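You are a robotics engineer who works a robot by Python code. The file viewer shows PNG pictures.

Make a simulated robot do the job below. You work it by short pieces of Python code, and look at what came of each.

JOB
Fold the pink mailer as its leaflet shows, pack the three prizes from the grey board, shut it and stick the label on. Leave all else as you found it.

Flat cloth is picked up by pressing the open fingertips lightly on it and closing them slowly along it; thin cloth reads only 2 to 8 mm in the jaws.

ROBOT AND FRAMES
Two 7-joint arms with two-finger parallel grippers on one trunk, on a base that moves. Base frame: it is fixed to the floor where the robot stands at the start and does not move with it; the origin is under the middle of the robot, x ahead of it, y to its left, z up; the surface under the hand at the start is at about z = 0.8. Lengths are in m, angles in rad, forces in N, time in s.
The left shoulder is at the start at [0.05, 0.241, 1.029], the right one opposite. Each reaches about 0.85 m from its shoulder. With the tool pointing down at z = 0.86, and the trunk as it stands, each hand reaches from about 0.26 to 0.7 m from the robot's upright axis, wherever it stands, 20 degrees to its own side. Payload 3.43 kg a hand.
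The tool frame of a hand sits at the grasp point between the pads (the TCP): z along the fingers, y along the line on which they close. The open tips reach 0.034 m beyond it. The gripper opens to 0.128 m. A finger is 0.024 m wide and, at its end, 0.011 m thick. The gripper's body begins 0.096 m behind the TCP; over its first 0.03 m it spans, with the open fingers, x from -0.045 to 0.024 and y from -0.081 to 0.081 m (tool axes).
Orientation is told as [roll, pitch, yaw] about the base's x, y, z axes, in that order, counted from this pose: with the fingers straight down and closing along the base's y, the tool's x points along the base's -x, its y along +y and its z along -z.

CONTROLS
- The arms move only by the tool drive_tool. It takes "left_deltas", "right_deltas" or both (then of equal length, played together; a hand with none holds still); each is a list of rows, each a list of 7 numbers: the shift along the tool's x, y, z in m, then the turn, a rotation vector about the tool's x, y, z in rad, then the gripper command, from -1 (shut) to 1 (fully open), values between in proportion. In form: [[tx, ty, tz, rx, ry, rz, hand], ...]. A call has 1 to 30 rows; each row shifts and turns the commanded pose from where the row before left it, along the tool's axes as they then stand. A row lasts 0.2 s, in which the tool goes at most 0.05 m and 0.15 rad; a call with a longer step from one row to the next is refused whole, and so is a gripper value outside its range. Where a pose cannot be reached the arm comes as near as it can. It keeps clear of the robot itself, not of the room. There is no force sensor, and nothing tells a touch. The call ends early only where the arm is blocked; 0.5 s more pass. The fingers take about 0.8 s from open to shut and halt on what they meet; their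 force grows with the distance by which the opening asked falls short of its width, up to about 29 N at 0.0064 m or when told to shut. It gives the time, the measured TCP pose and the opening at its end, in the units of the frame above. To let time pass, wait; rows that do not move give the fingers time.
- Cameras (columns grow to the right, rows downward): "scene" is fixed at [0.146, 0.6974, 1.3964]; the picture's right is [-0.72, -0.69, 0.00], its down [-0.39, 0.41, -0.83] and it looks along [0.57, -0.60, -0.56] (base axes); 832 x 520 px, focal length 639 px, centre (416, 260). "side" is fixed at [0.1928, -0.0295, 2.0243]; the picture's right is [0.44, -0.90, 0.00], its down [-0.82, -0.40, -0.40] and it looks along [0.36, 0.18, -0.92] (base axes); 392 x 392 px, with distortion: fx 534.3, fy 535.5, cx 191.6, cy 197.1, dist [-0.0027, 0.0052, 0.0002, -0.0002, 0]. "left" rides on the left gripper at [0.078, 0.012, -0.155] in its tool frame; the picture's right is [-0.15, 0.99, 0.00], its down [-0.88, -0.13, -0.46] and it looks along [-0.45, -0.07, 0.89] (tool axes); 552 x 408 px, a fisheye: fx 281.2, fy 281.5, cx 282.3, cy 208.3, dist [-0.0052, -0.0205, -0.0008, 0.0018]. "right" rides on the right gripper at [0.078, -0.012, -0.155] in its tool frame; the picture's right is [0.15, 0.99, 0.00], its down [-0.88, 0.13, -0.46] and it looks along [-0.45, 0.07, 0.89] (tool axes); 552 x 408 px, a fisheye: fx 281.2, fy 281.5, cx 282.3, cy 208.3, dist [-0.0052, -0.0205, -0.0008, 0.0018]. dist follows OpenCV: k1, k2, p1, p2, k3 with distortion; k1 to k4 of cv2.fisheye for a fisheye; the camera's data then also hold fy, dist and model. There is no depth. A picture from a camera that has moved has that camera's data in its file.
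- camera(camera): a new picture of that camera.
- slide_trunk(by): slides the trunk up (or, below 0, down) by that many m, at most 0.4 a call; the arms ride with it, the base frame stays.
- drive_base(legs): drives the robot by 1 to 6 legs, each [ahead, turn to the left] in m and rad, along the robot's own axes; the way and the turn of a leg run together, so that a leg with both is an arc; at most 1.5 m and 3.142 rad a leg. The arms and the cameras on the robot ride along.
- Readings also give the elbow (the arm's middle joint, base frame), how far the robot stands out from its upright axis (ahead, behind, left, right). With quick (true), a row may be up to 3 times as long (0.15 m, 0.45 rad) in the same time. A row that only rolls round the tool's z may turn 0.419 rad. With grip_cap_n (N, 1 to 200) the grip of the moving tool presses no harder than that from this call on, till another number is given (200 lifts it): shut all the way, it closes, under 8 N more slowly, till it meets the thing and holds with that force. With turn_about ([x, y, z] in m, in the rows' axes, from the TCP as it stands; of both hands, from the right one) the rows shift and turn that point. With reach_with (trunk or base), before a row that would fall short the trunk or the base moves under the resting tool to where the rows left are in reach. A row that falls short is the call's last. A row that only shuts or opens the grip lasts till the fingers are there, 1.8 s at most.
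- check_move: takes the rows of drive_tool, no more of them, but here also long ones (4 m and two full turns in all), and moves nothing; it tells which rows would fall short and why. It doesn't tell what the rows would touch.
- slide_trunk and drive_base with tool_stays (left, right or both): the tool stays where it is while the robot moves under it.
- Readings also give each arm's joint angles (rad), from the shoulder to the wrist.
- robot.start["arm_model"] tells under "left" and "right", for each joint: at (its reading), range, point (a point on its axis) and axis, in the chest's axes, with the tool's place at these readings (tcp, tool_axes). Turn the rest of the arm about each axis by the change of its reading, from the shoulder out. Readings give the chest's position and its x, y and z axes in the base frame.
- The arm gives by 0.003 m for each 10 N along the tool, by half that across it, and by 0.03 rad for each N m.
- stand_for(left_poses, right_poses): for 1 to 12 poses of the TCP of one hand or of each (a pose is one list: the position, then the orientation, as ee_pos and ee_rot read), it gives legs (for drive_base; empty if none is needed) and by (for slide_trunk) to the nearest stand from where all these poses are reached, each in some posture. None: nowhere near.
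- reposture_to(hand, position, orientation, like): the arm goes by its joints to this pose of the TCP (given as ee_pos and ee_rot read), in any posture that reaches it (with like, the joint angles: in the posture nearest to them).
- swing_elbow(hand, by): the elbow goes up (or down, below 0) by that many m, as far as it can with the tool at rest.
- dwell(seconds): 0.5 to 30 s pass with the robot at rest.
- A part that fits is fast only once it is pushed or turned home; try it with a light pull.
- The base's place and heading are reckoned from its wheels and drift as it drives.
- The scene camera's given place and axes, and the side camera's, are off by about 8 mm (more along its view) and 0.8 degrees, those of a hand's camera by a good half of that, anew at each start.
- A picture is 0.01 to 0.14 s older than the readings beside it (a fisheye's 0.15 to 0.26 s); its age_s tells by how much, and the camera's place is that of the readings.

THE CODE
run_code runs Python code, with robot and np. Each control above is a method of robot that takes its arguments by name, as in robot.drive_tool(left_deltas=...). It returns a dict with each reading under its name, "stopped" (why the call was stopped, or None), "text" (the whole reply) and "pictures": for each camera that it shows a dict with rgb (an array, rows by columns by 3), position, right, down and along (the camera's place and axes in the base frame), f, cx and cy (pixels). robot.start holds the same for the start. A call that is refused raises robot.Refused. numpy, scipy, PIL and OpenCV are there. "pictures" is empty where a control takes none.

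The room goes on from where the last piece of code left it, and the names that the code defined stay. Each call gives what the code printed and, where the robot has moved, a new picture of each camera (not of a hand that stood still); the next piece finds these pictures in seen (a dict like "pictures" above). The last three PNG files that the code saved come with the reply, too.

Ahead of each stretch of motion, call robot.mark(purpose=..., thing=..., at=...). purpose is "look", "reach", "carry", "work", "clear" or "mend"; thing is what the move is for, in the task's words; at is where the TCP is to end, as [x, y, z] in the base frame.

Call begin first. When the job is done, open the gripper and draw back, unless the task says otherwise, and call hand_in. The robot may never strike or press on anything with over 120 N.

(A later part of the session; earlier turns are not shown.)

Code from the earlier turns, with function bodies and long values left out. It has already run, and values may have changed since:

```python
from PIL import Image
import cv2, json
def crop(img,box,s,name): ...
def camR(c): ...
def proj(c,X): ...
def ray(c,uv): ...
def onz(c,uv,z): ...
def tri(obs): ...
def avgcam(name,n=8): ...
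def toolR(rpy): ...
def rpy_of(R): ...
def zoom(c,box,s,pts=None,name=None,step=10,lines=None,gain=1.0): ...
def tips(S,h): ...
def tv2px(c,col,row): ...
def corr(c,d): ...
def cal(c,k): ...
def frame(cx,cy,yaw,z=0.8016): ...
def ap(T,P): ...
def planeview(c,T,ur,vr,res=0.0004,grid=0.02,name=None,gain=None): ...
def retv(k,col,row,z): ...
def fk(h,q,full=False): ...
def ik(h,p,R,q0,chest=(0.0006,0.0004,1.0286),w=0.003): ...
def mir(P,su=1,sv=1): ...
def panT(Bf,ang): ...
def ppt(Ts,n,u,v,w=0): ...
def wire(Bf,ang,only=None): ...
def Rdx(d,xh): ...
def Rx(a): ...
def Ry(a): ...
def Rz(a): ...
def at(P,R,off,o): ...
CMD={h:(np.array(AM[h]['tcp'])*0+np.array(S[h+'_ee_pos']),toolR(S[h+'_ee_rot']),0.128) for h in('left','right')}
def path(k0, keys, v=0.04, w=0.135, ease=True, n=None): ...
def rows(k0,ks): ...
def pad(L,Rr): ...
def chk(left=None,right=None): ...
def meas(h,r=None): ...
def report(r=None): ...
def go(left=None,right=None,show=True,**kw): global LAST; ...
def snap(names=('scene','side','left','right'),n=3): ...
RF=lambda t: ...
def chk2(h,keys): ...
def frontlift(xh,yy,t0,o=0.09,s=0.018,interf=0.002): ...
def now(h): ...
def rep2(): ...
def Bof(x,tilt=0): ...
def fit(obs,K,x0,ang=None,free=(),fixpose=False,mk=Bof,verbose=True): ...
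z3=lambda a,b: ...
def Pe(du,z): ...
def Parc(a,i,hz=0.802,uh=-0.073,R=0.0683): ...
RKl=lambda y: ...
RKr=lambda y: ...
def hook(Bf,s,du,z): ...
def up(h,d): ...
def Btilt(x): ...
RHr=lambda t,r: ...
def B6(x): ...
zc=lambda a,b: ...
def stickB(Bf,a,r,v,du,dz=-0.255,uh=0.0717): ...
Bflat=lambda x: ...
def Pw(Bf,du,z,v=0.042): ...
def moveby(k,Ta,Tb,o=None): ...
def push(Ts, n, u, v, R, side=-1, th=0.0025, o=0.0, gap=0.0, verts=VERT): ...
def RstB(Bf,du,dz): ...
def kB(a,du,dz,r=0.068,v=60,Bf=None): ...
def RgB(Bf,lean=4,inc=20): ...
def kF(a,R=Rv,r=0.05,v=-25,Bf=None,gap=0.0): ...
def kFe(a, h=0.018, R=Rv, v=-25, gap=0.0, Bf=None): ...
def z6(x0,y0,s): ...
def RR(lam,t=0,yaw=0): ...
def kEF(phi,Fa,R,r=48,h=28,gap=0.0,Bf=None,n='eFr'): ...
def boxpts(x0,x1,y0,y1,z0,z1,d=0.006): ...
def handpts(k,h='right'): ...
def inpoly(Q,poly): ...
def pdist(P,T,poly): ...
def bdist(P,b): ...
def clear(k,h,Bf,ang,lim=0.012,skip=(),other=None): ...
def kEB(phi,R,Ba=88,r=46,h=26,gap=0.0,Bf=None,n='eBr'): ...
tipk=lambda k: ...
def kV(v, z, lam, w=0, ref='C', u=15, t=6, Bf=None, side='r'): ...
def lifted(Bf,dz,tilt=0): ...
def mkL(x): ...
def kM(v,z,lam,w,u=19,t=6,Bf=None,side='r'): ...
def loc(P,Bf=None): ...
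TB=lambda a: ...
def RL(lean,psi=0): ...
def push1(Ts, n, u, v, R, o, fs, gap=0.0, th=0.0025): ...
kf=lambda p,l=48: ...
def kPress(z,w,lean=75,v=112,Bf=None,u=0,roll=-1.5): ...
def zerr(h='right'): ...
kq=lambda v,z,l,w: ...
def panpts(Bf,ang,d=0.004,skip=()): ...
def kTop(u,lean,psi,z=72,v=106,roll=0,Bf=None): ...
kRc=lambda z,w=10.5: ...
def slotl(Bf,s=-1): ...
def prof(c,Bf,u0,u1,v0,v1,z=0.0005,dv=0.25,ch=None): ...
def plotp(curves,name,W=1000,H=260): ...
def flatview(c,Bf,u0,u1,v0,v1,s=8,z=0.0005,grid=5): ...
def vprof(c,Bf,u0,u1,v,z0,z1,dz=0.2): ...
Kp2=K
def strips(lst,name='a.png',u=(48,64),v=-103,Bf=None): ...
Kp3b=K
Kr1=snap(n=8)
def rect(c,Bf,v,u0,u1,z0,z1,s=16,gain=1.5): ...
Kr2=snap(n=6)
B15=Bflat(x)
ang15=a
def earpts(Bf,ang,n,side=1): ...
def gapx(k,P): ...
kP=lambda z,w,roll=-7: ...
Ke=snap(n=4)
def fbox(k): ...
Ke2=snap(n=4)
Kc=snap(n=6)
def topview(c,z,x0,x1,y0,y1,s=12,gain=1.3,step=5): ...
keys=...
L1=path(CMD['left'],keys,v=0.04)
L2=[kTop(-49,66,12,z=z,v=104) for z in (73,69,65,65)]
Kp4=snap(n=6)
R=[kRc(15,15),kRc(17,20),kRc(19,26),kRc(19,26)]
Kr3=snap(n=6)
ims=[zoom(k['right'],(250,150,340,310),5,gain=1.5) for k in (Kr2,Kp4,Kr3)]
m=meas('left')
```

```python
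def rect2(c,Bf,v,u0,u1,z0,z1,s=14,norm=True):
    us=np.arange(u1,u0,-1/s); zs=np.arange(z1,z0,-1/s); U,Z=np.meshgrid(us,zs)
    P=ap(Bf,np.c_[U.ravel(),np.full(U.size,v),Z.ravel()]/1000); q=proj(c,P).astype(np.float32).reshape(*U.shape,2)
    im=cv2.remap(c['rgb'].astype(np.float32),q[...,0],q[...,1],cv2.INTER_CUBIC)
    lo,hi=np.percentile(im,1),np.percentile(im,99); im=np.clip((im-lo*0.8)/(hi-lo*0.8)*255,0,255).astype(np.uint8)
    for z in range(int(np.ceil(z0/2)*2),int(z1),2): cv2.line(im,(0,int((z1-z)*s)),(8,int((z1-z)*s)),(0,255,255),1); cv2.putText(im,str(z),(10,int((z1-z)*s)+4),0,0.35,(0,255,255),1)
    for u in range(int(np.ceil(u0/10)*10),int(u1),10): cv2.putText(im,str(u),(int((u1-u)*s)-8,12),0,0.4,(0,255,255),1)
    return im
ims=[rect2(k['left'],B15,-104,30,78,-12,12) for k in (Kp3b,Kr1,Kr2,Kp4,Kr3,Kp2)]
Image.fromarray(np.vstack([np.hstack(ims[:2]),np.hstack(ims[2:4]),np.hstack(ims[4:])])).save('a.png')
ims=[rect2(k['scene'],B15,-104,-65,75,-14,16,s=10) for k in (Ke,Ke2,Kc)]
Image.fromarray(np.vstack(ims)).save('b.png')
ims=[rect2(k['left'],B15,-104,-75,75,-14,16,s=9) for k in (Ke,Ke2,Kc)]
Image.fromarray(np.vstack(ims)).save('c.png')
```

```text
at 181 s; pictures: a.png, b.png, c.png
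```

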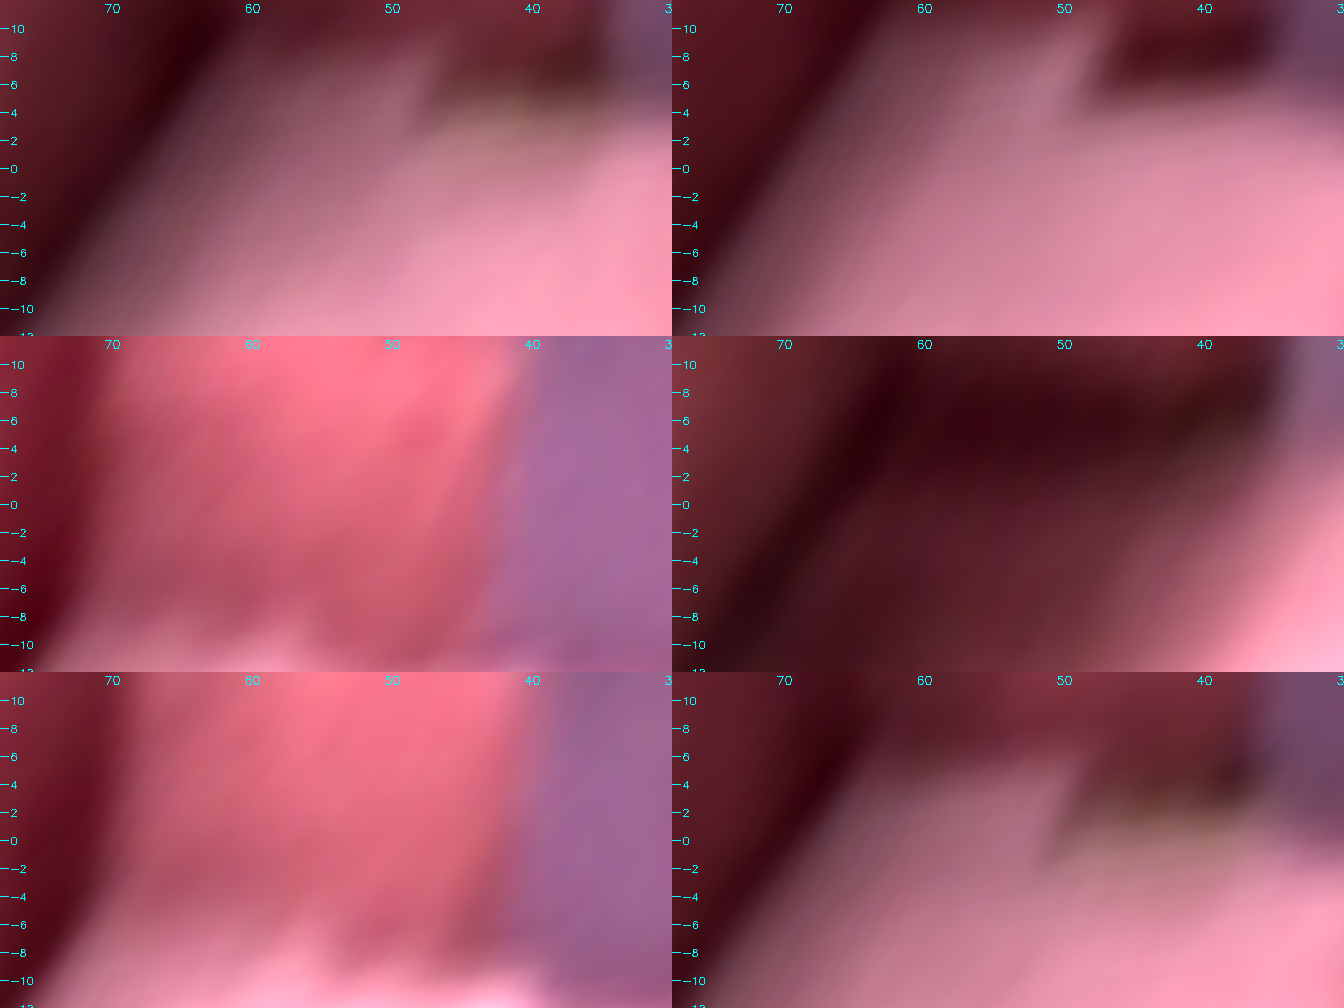

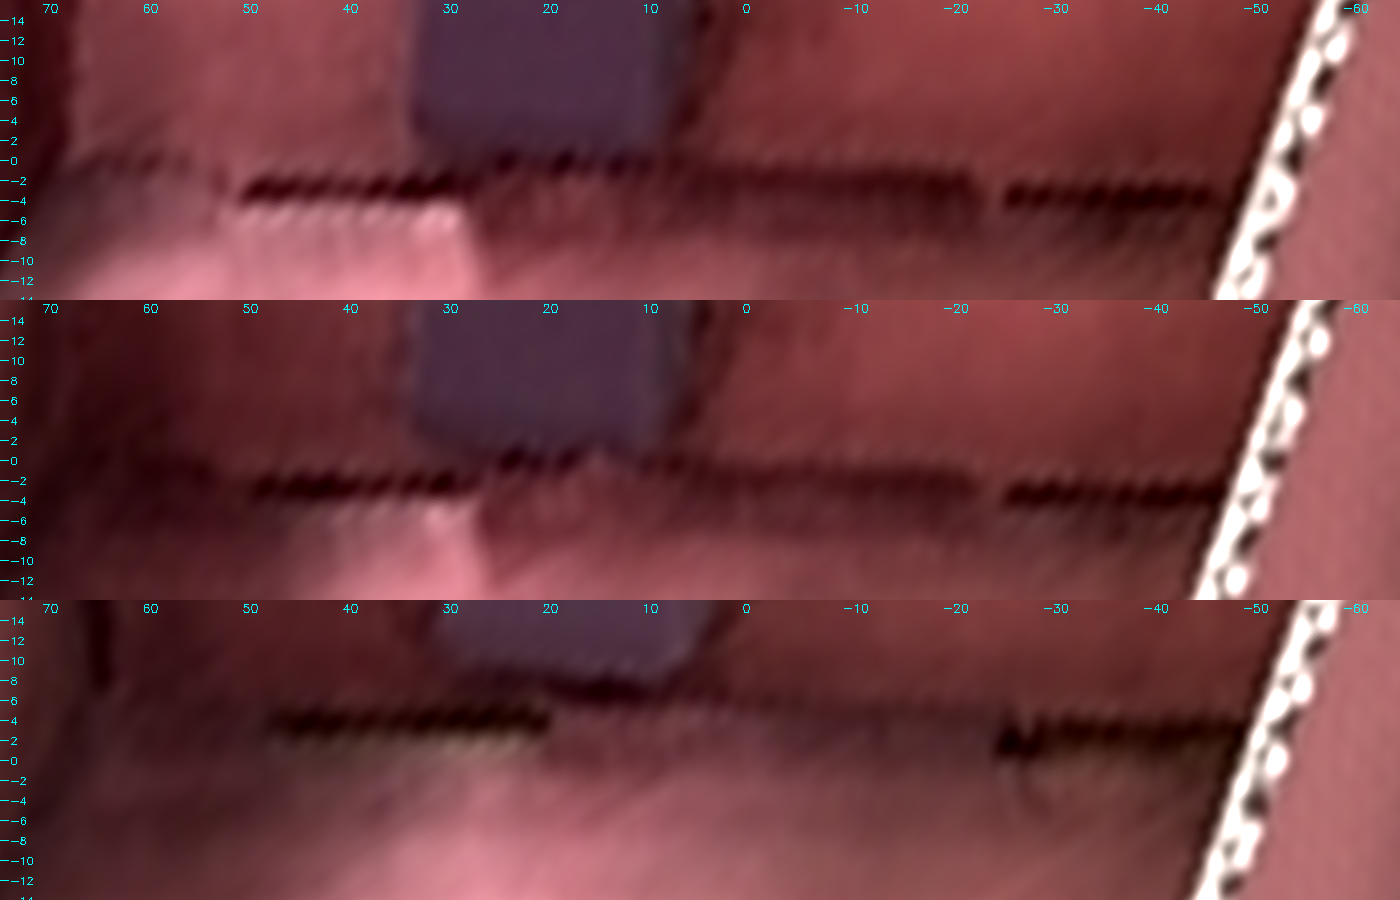

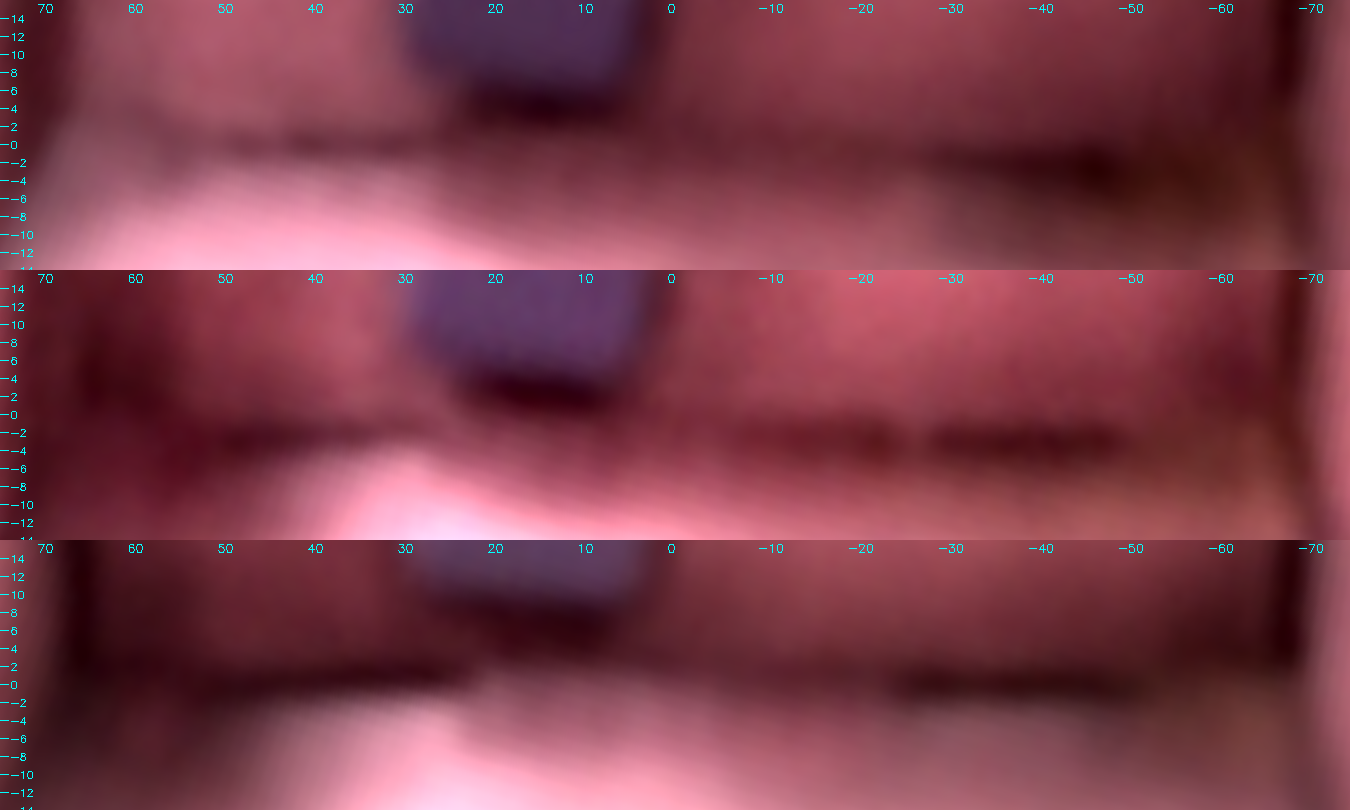

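```python
k1=kTop(-49,66,12,z=76,v=101)
L=[kTop(-49,66,12,z=72,v=104),k1,k1,k1,k1]
R=[kRc(19,26),kRc(19,21),kRc(19,15),kRc(19,15),kRc(19,15)]
robot.mark(purpose='mend',thing='right inner wall of the pink mailer',at=list(R[-1][0]))
go(L,R)
Kl=snap(n=6)
strips([('clamp',Kc),('p4',Kp4),('open',Kr3),('light',Kl)],'a.png')
Image.fromarray(np.hstack([topview(k['right'],873,320,460,0,45,7) for k in (Kc,Kr3,Kl)])).save('b.png')
ims=[rect2(k['left'],B15,-104,30,78,-12,16) for k in (Kr1,Kl)]
Image.fromarray(np.hstack(ims)).save('c.png')
```

```text
>> ["left joints allow a turn about the tool's z of: [2.443, -4.887]", "right joints allow a turn about the tool's z of: [5.061, -1.396]"]
left pos [0.3467 0.052  0.9028] err mm [ 0.8  1.1 -0.5] rot err deg [ 0.1   0.07 -0.35] open 0.0 q [ 1.76  1.24 -1.89  2.41 -1.06  0.34 -0.63]
right pos [0.4141 0.0224 0.8553] err mm [1.4 1.5 0.1] rot err deg [ 0.13 -0.02  0.19] open 0.0143 q [ 1.83  0.11 -1.66  1.64 -1.43  1.58 -1.63]
t 183.6 stopped None chest [-0.0005, 0.0002, 1.0281] base [-0.0007, -0.0022, -0.001]
at 184 s; pictures: scene, right, left, side, a.png, b.png, c.png
```

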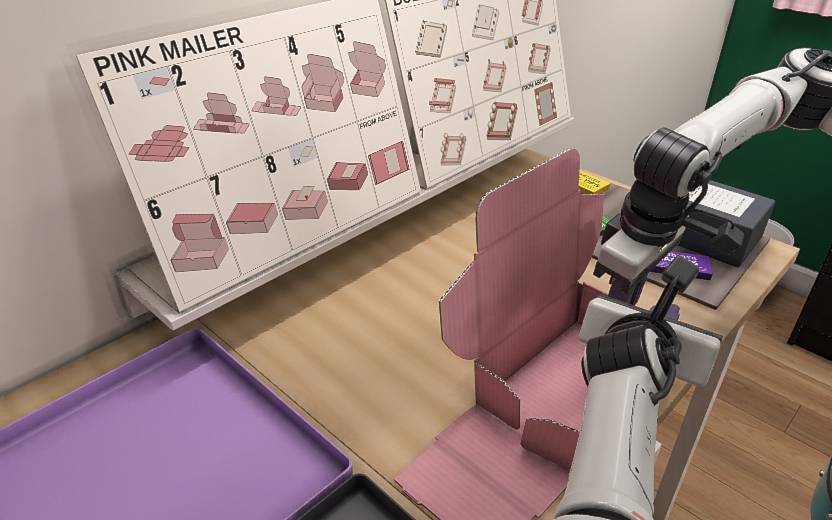

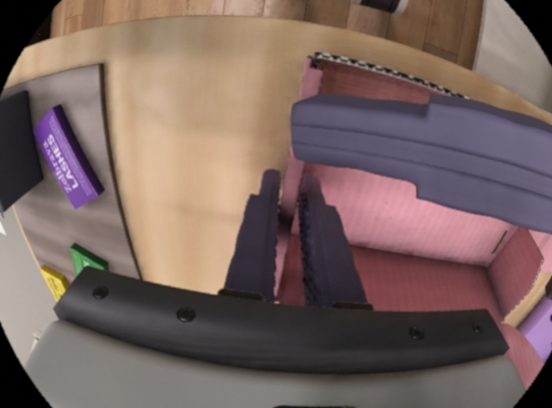

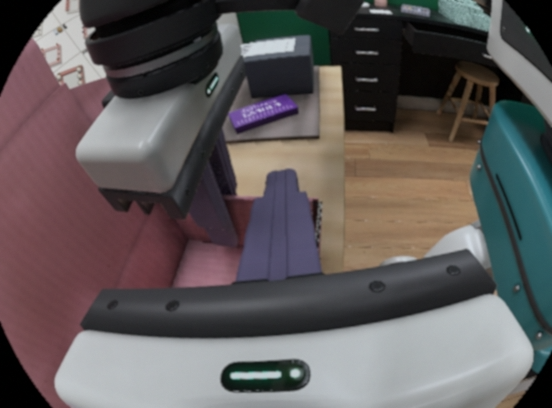

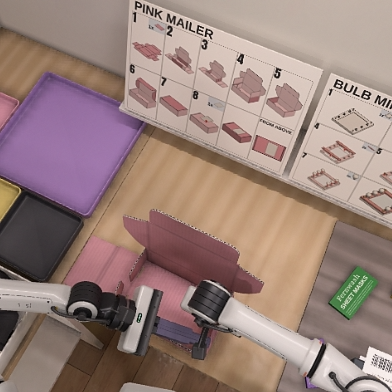

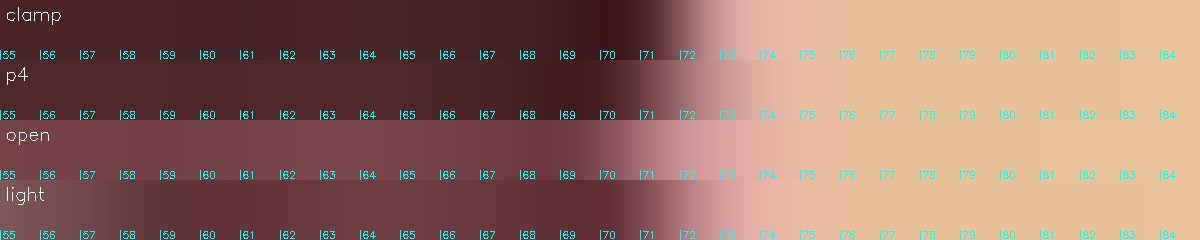

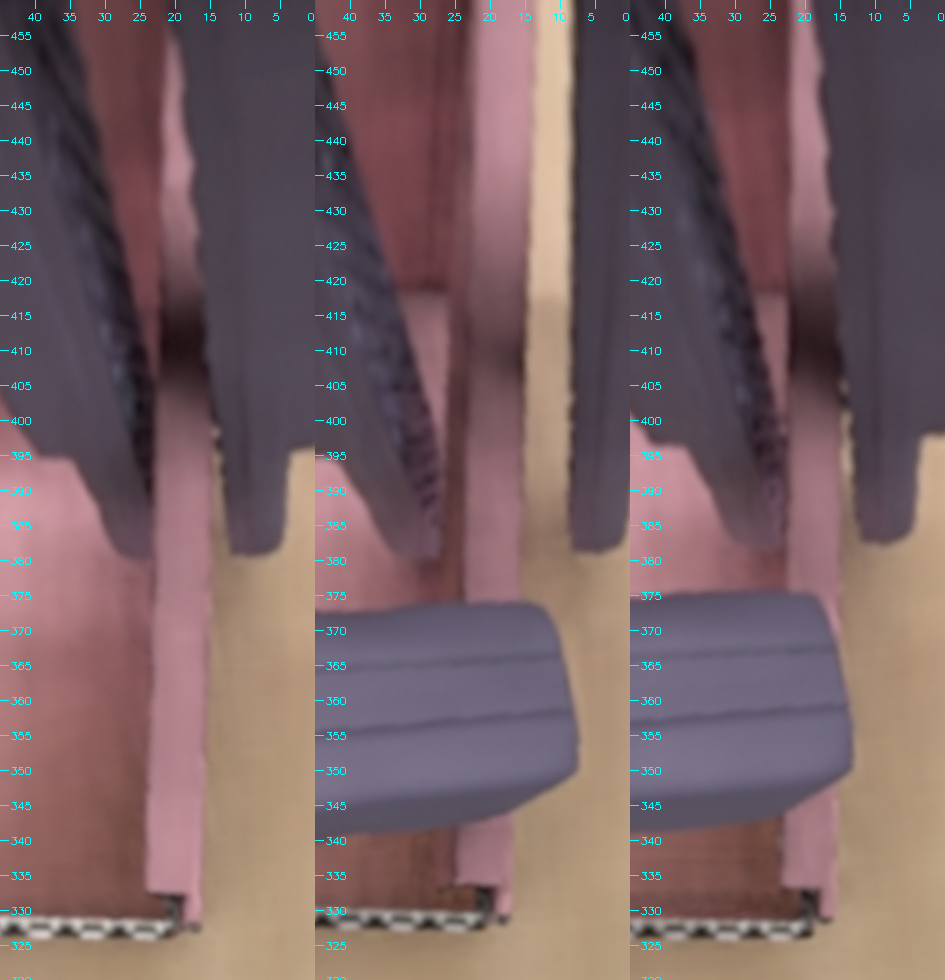

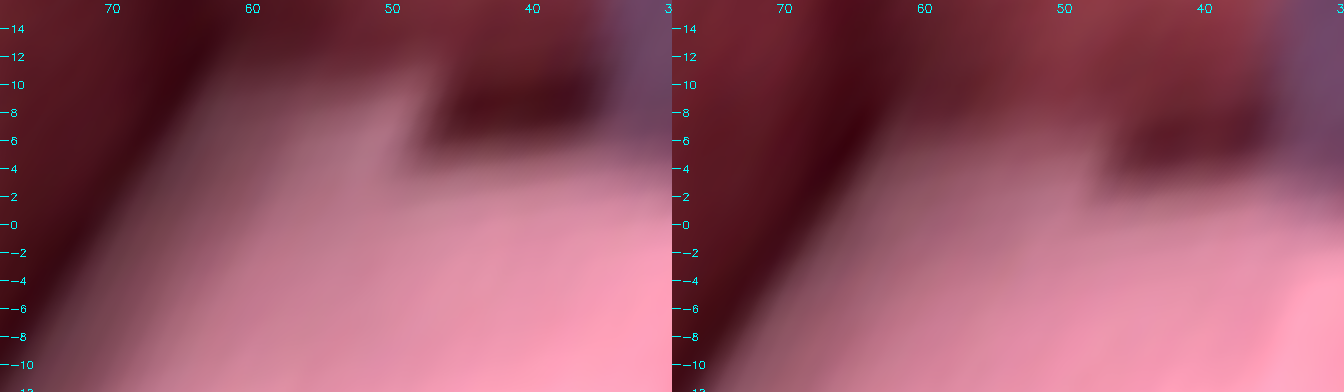

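```python
L=[kTop(-49,66,12,z=z,v=101) for z in (72,68,65,63,63)]
robot.mark(purpose='work',thing='right inner wall of the pink mailer',at=list(L[-1][0]))
go(L,None)
Kp5=snap(n=6)
strips([('p4',Kp4),('open',Kr3),('light',Kl),('p5',Kp5)],'a.png')
Image.fromarray(np.hstack([topview(k['right'],873,320,460,0,45,7) for k in (Kl,Kp5)])).save('b.png')
ims=[rect2(k['left'],B15,-104,30,78,-12,16) for k in (Kl,Kp5)]
Image.fromarray(np.hstack(ims)).save('c.png')
m=meas('left'); print([ (m[0]+m[1]@np.array([-0.012,y,0.034])).round(4) for y in (-0.011,0,0.011)])
```

```text
>> ["left joints allow a turn about the tool's z of: [2.443, -5.061]"]
left pos [0.3461 0.0516 0.8934] err mm [0.2 0.7 3.1] rot err deg [-0.27 -0.15 -0.09] open 0.0 q [ 1.71  1.24 -1.9   2.41 -1.06  0.31 -0.67]
right pos [0.4143 0.022  0.8553] err mm [1.6 1.1 0.1] rot err deg [-0.16 -0.47  0.04] open 0.0143 q [ 1.83  0.11 -1.66  1.64 -1.44  1.58 -1.62]
t 184.7 stopped None chest [-0.0008, 0.0002, 1.0283] base [-0.0007, -0.0022, -0.001]
[array([0.3623, 0.0281, 0.8688]), array([0.3515, 0.0259, 0.8687]), array([0.3407, 0.0236, 0.8687])]
at 185 s; pictures: scene, left, side, a.png, b.png, c.png
```

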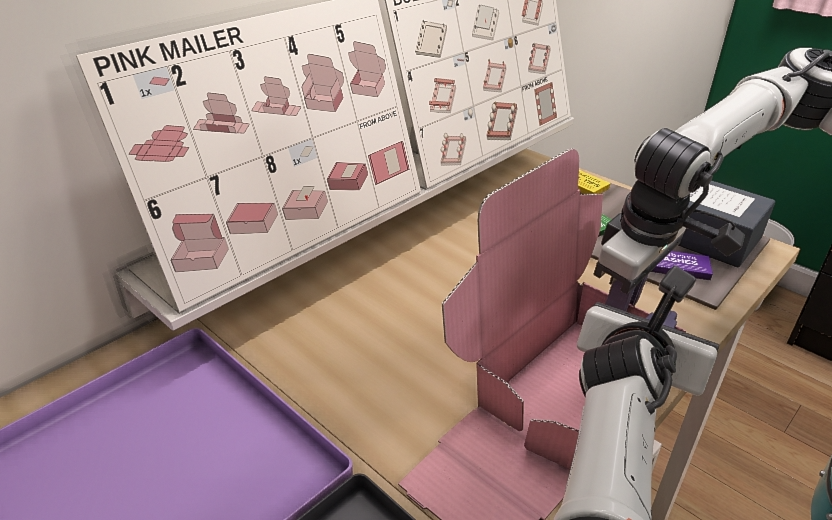

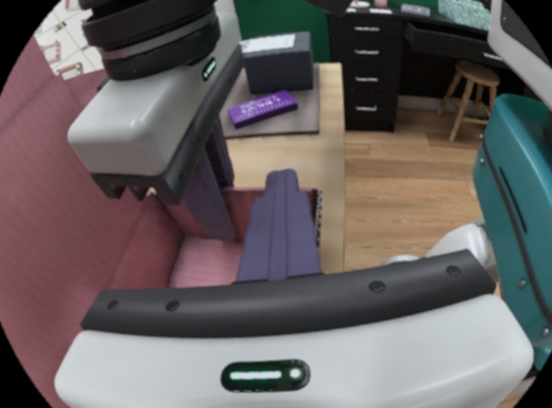

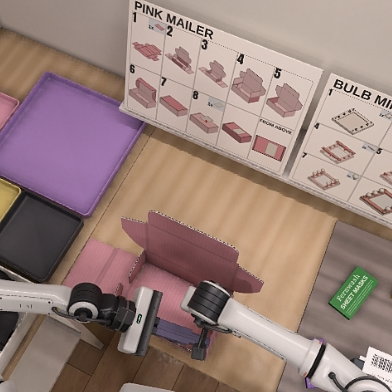

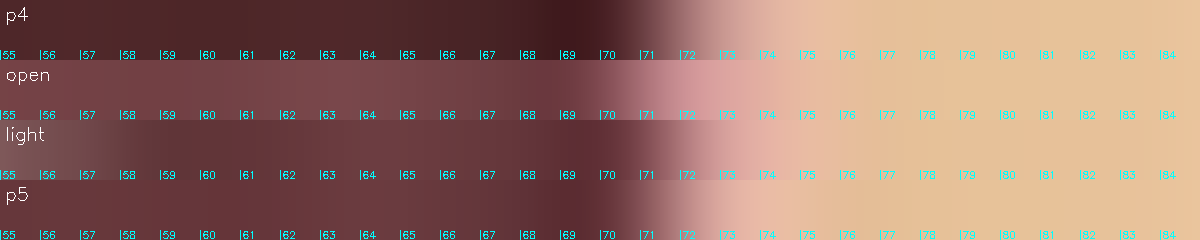

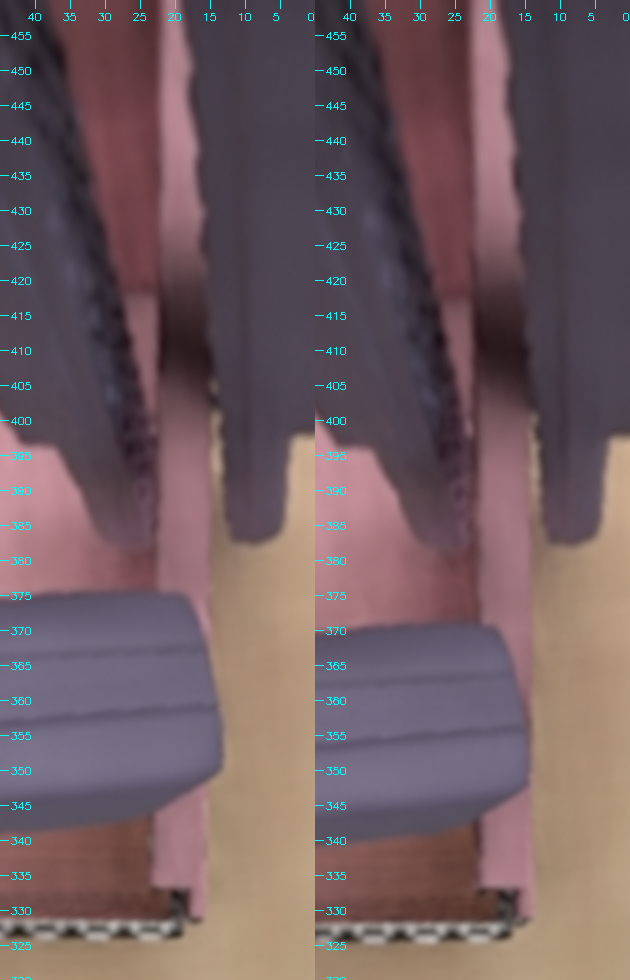

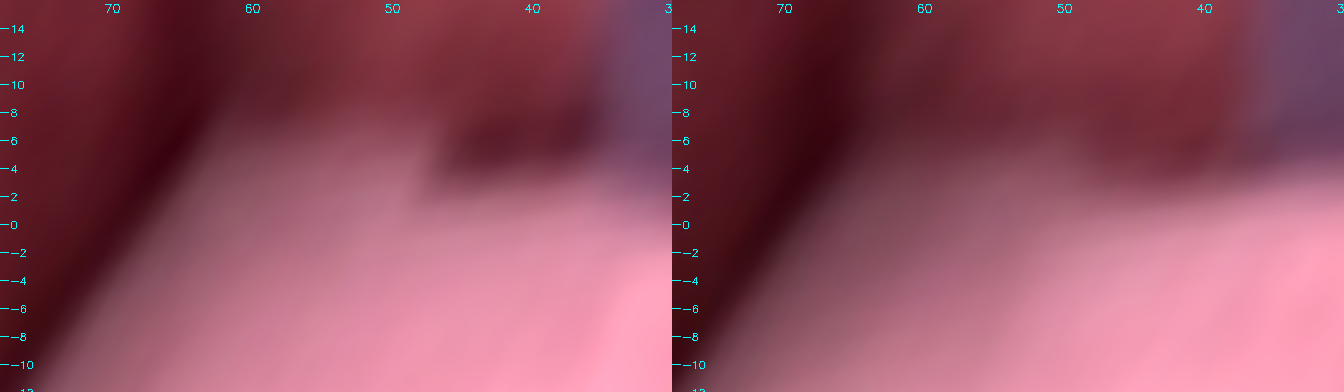

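```python
L=[kTop(-49,66,12,z=70,v=100),kTop(-49,66,12,z=76,v=102),kTop(-49,66,12,z=76,v=104.5),kTop(-49,66,12,z=75,v=104.5)]
robot.mark(purpose='mend',thing='right inner wall of the pink mailer',at=list(L[-1][0]))
go(L,None)
Kl2=snap(n=6)
strips([('p4',Kp4),('open',Kr3),('light',Kl),('l2',Kl2)],'a.png')
Image.fromarray(np.hstack([topview(k['right'],873,320,460,0,45,7) for k in (Kl,Kl2)])).save('b.png')
ims=[rect2(k['left'],B15,-104,30,78,-12,16) for k in (Kl,Kl2)]
Image.fromarray(np.hstack(ims)).save('c.png')
m=meas('left'); print([ (m[0]+m[1]@np.array([-0.012,y,0.034])).round(4) for y in (-0.011,0,0.011)])
```

```text
>> ["left joints allow a turn about the tool's z of: [2.443, -4.887]"]
left pos [0.3479 0.0486 0.9031] err mm [2.  1.2 0.8] rot err deg [ 0.06 -0.01 -0.13] open 0.0 q [ 1.76  1.22 -1.9   2.41 -1.09  0.32 -0.6 ]
right pos [0.4148 0.0225 0.8555] err mm [2.1 1.6 0.3] rot err deg [ 0.24  0.04 -0.15] open 0.0143 q [ 1.83  0.11 -1.66  1.64 -1.43  1.58 -1.62]
t 186.9 stopped None chest [-0.0005, 0.0002, 1.0281] base [-0.0007, -0.0022, -0.001]
[array([0.364 , 0.0252, 0.8783]), array([0.3532, 0.023 , 0.8783]), array([0.3425, 0.0208, 0.8783])]
at 187 s; pictures: scene, left, side, a.png, b.png, c.png
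```

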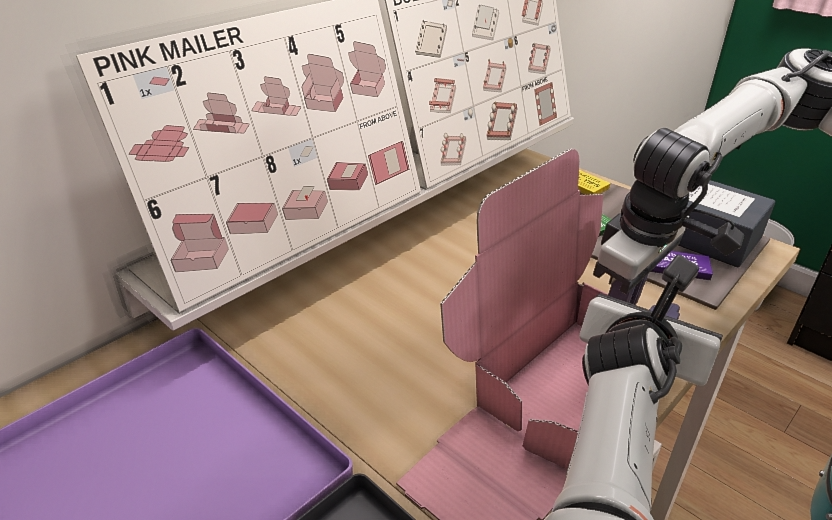

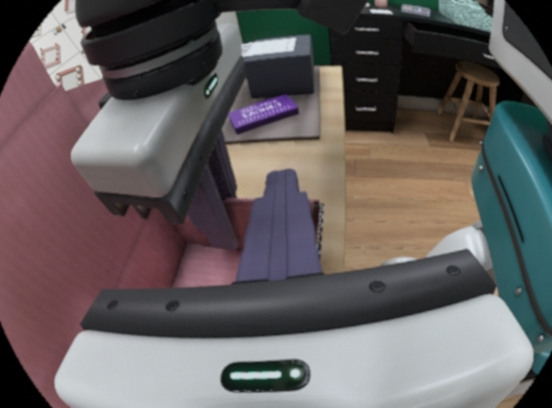

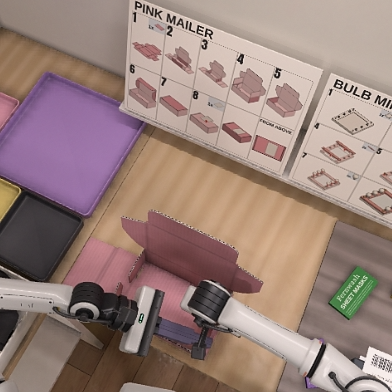

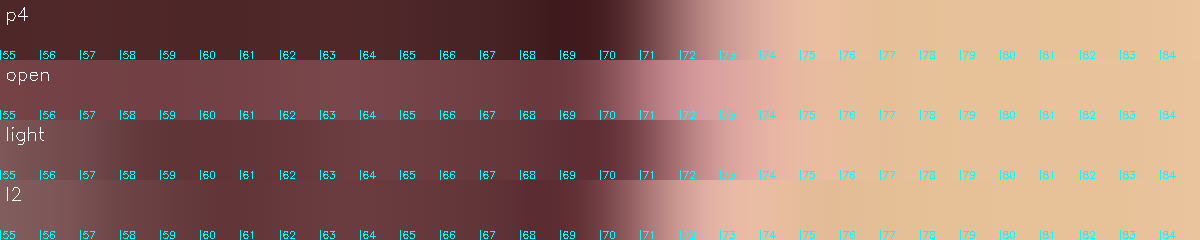

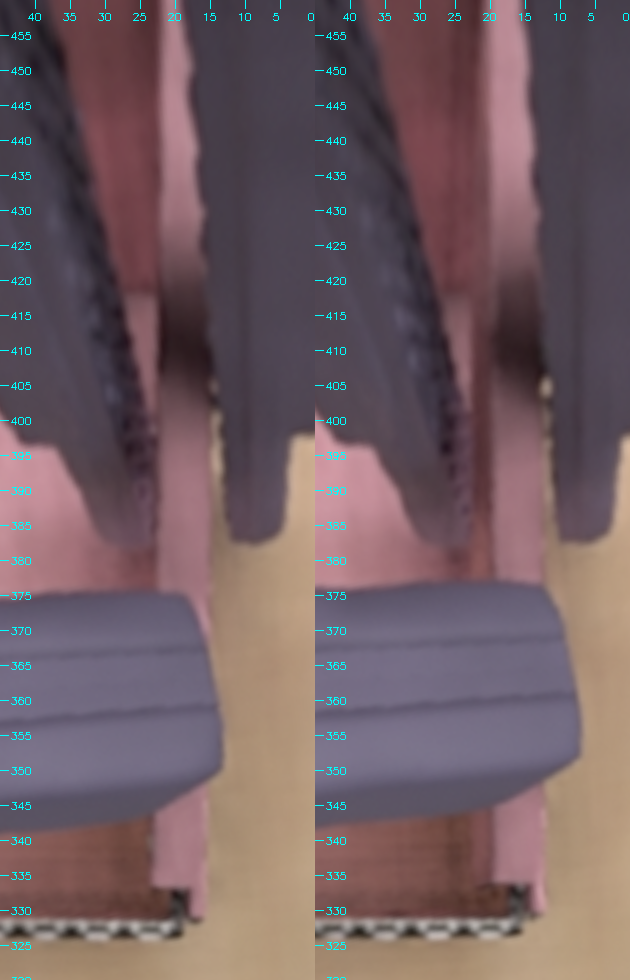

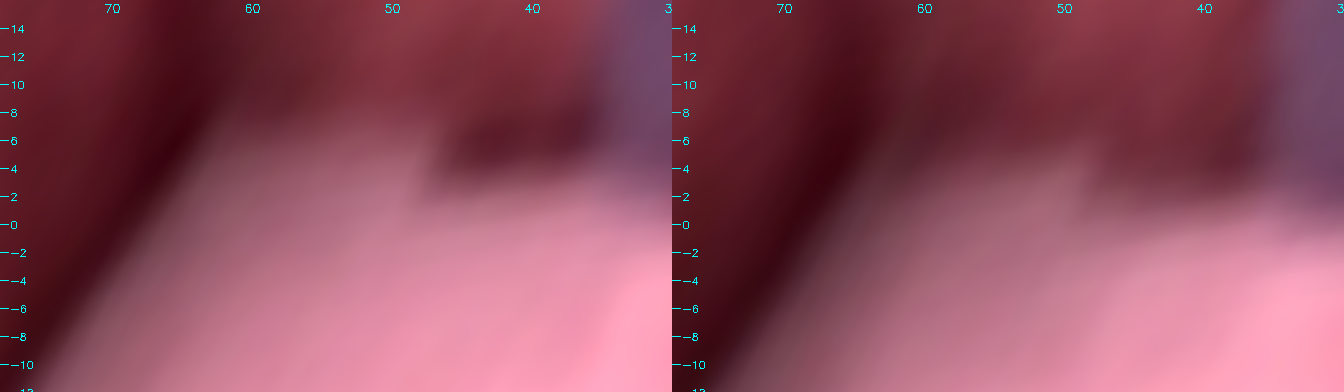

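```python
Kl3=snap(('right','scene'),n=3)
Image.fromarray(np.hstack([zoom(k['right'],(235,40,345,300),4,gain=1.4) for k in (Kl,Kl2,Kl3)])).save('a.png')
Image.fromarray(np.hstack([zoom(k['scene'],(575,265,650,325),7,gain=1.4) for k in (Kl,Kl2,Kl3)])).save('b.png')
for k in (Kc,Kr3,Kl,Kp5,Kl2,Kl3): print(k['right']['position'].round(4),np.round(k['right']['along'],4),np.round(k['right']['right'],4))
```

```text
[0.3235 0.0169 0.991 ] [ 0.5503 -0.0118 -0.8349] [-0.1344  0.9856 -0.1025]
[0.3244 0.0199 0.9918] [ 0.545  -0.0248 -0.8381] [-0.1303  0.9849 -0.1139]
[0.3252 0.0189 0.9927] [ 0.5459 -0.0179 -0.8377] [-0.1364  0.9845 -0.11  ]
[0.3242 0.019  0.9921] [ 0.5517 -0.0197 -0.8338] [-0.1355  0.9843 -0.1129]
[0.3254 0.0179 0.9921] [ 0.5471 -0.0192 -0.8368] [-0.1324  0.9852 -0.1091]
[0.3254 0.0179 0.9921] [ 0.5471 -0.0192 -0.8368] [-0.1324  0.9852 -0.1091]
at 187 s; pictures: a.png, b.png
```

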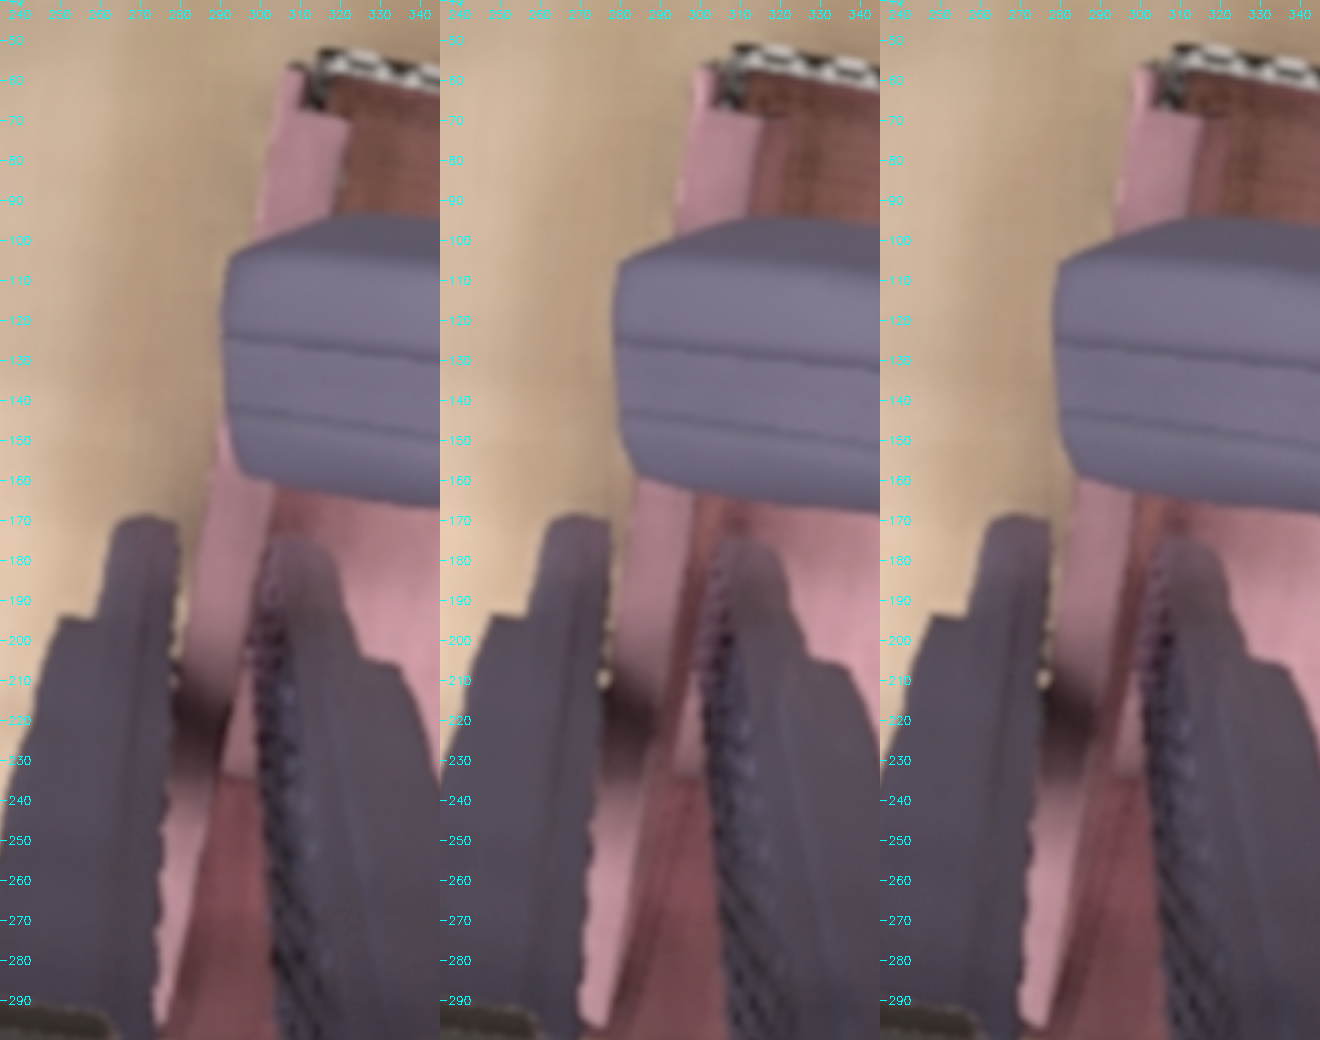

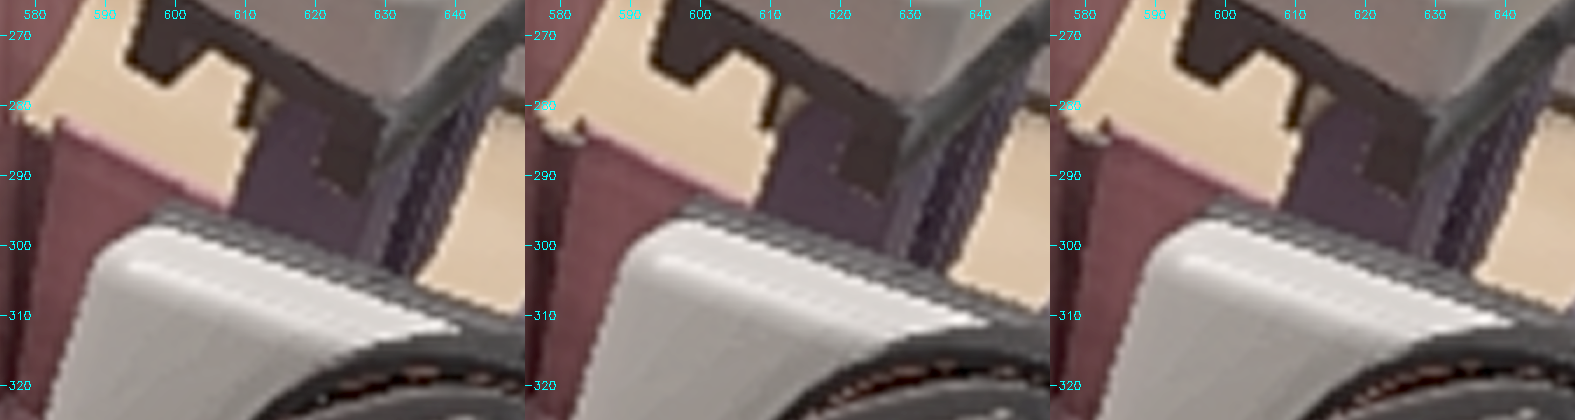

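```python
def endview(c,x,y0=8,y1=34,z0=862,z1=884,s=17):
    ys=np.arange(y1,y0,-1/s); zs=np.arange(z1,z0,-1/s); Y,Z=np.meshgrid(ys,zs)
    q=proj(c,np.c_[np.full(Y.size,x),Y.ravel(),Z.ravel()]/1000).astype(np.float32).reshape(*Y.shape,2)
    im=cv2.remap(c['rgb'].astype(np.float32),q[...,0],q[...,1],cv2.INTER_CUBIC); im=np.clip(255*(np.clip(im,0,255)/255.)**(1/1.2),0,255).astype(np.uint8)
    for z in range(z0,z1,2): cv2.putText(im,str(z),(2,int((z1-z)*s)+4),0,0.35,(0,255,255),1)
    for y in range(y0,y1,2): cv2.putText(im,str(y),(int((y1-y)*s)-6,12),0,0.35,(0,255,255),1)
    return im
ims=[endview(k['right'],472) for k in (Kr2,Ke,Ke2,Kr3,Kl,Kl2)]
Image.fromarray(np.vstack([np.hstack(ims[:3]),np.hstack(ims[3:])])).save('a.png')
ims=[endview(k['right'],472) for k in (Kp3b,Kr1,Kc,Kp4,Kp5,Kp2)]
Image.fromarray(np.vstack([np.hstack(ims[:3]),np.hstack(ims[3:])])).save('b.png')
```

```text
at 187 s; pictures: a.png, b.png
```

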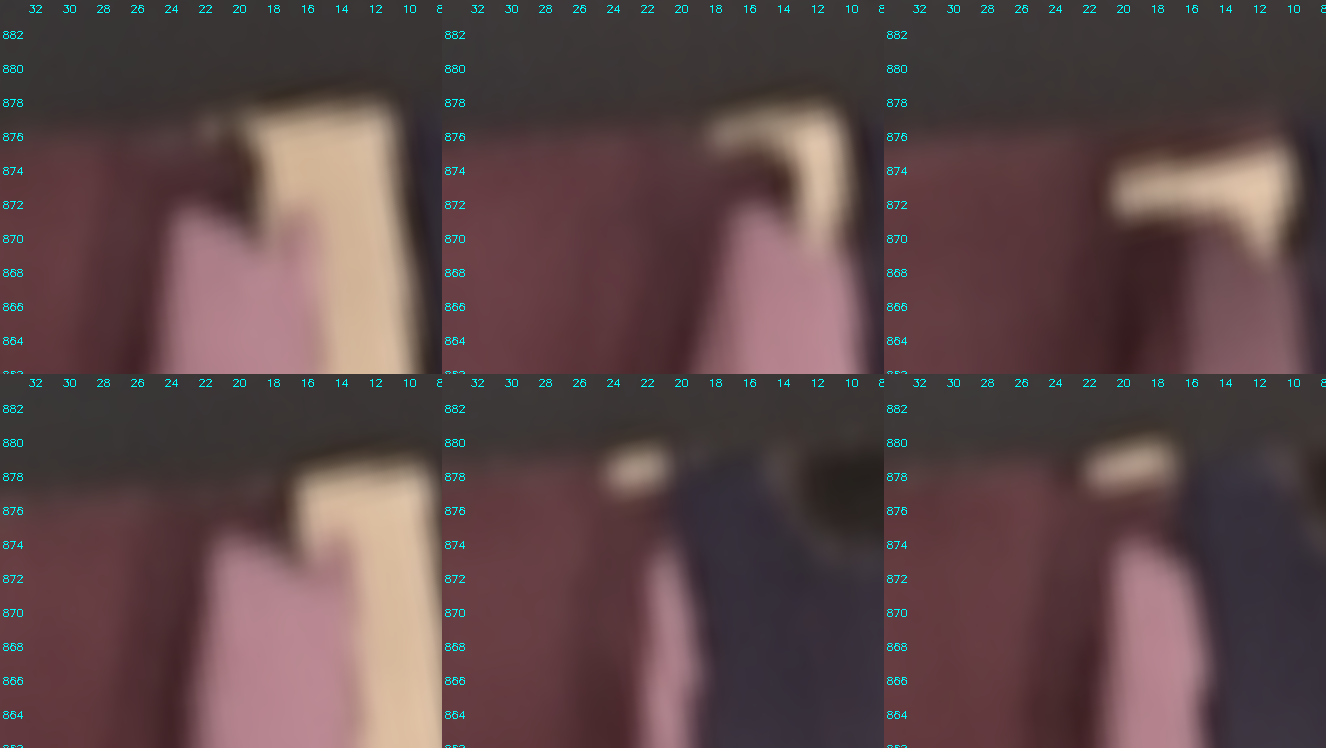

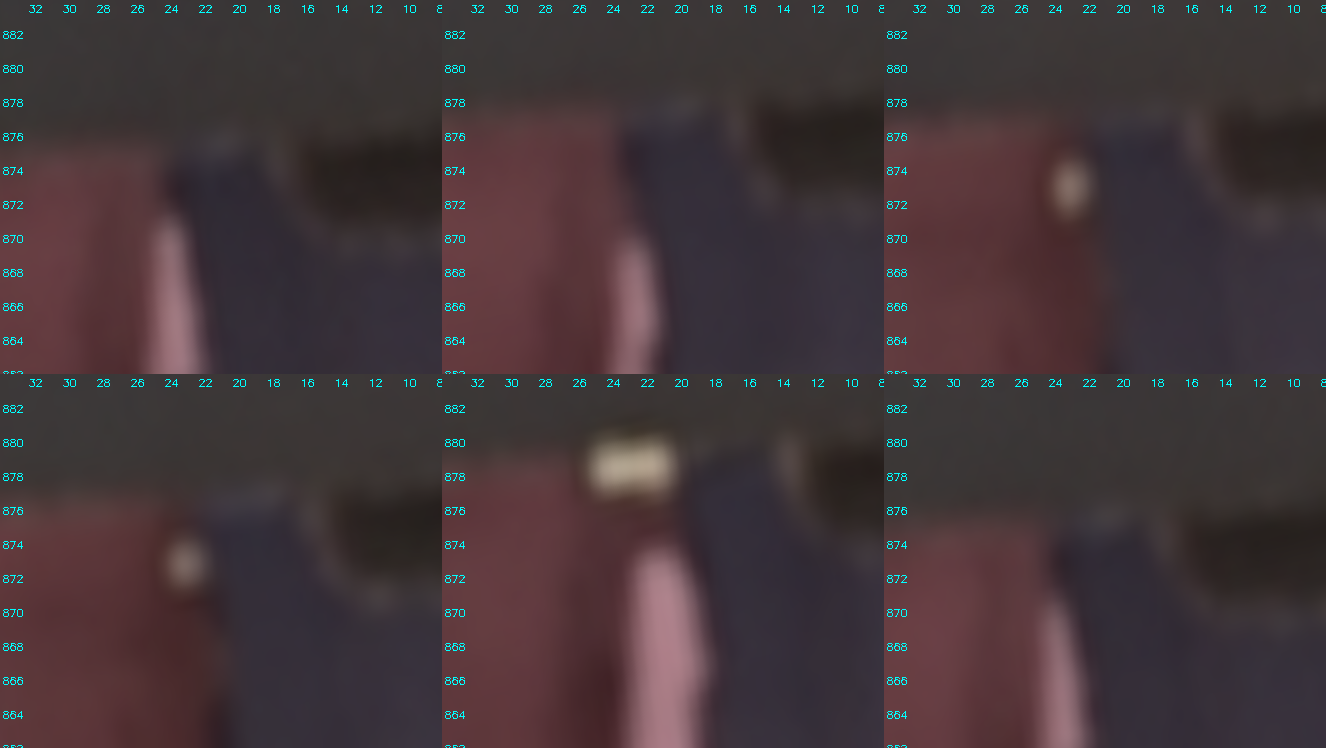

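```python
def fsep(c,row=(196,204)):
    im=c['rgb'].astype(float); a=im[215:235,225:260,0].mean(0); b=im[212:222,330:365,0].mean(0)
    def cross(p,x0):
        m=(p.max()+p.min())/2; i=np.where((p[:-1]-m)*(p[1:]-m)<=0)[0][0]; return x0+i+(m-p[i])/(p[i+1]-p[i])
    return cross(a,225),cross(b,330)
for n,k,o in (('Kp3b',Kp3b,13.0),('Kr1',Kr1,12.2),('Kr2',Kr2,26.1),('Kc',Kc,11.8),('Kp4',Kp4,11.9),('Kr3',Kr3,25.7),('Kl',Kl,14.3),('Kp5',Kp5,14.3),('Kl2',Kl2,14.3)):
    l,r=fsep(k['right']); print(n,o,round(l,1),round(r,1),round(r-l,1))
for psi,lean in ((18,64),(22,62),(26,60),(30,58)):
    for roll in (4,):
        k=kTop(-47,lean,psi,z=76,v=104,roll=roll)
        e=[(k[0]+k[1]@np.array([-0.012,y,0.034])).round(4) for y in (-0.011,0.011)]
        print(psi,lean,roll,e,clear(k,'left',B15,ang15,other=CMD['right'],skip=('Sr','Pr','Ir','eFr')))
        chk(path(CMD['left'],[k]),None)
```

```text
Kp3b 13.0 242.5 338.1 95.6
Kr1 12.2 242.9 337.9 95.0
Kr2 26.1 228.5 349.7 121.3
Kc 11.8 243.5 337.5 94.0
Kp4 11.9 243.5 337.2 93.7
Kr3 25.7 228.5 349.7 121.2
Kl 14.3 240.4 339.8 99.4
Kp5 14.3 240.3 339.9 99.6
Kl2 14.3 237.4 341.8 104.3
18 64 4 [array([0.3638, 0.0253, 0.8792]), array([0.3427, 0.0192, 0.8778])] body/other body:18
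2 rows: every row is in reach
22 62 4 [array([0.3636, 0.0261, 0.8792]), array([0.343 , 0.0185, 0.8778])] body/other body:17
3 rows: left hand would fall short: row 3 (row 3: joint 4 at its end (1 is at the shoulder); short by 0.003 m and 0.035 rad; the last pose is in reach with the trunk moved by -0.1 m; with reach_with the robot looks for a place from which the rows are in reach)
26 60 4 [array([0.3633, 0.0267, 0.8792]), array([0.3433, 0.0178, 0.8778])] body/other body:16
3 rows: left hand would fall short: row 2 (row 2: joint 4 at its end (1 is at the shoulder); short by 0.003 m and 0.07 rad; the last pose is in reach with the trunk moved by 0.1 m; with reach_with the robot looks for a place from which the rows are in reach)
30 58 4 [array([0.363 , 0.0274, 0.8792]), array([0.3436, 0.0172, 0.8778])] body/other body:15
4 rows: left hand would fall short: row 3 (row 3: joint 4 at its end (1 is at the shoulder); short by 0.004 m and 0.105 rad; the last pose is in reach with the trunk moved by 0.15 m; with reach_with the robot looks for a place from which the rows are in reach)
at 187 s; pictures: scene, side
```

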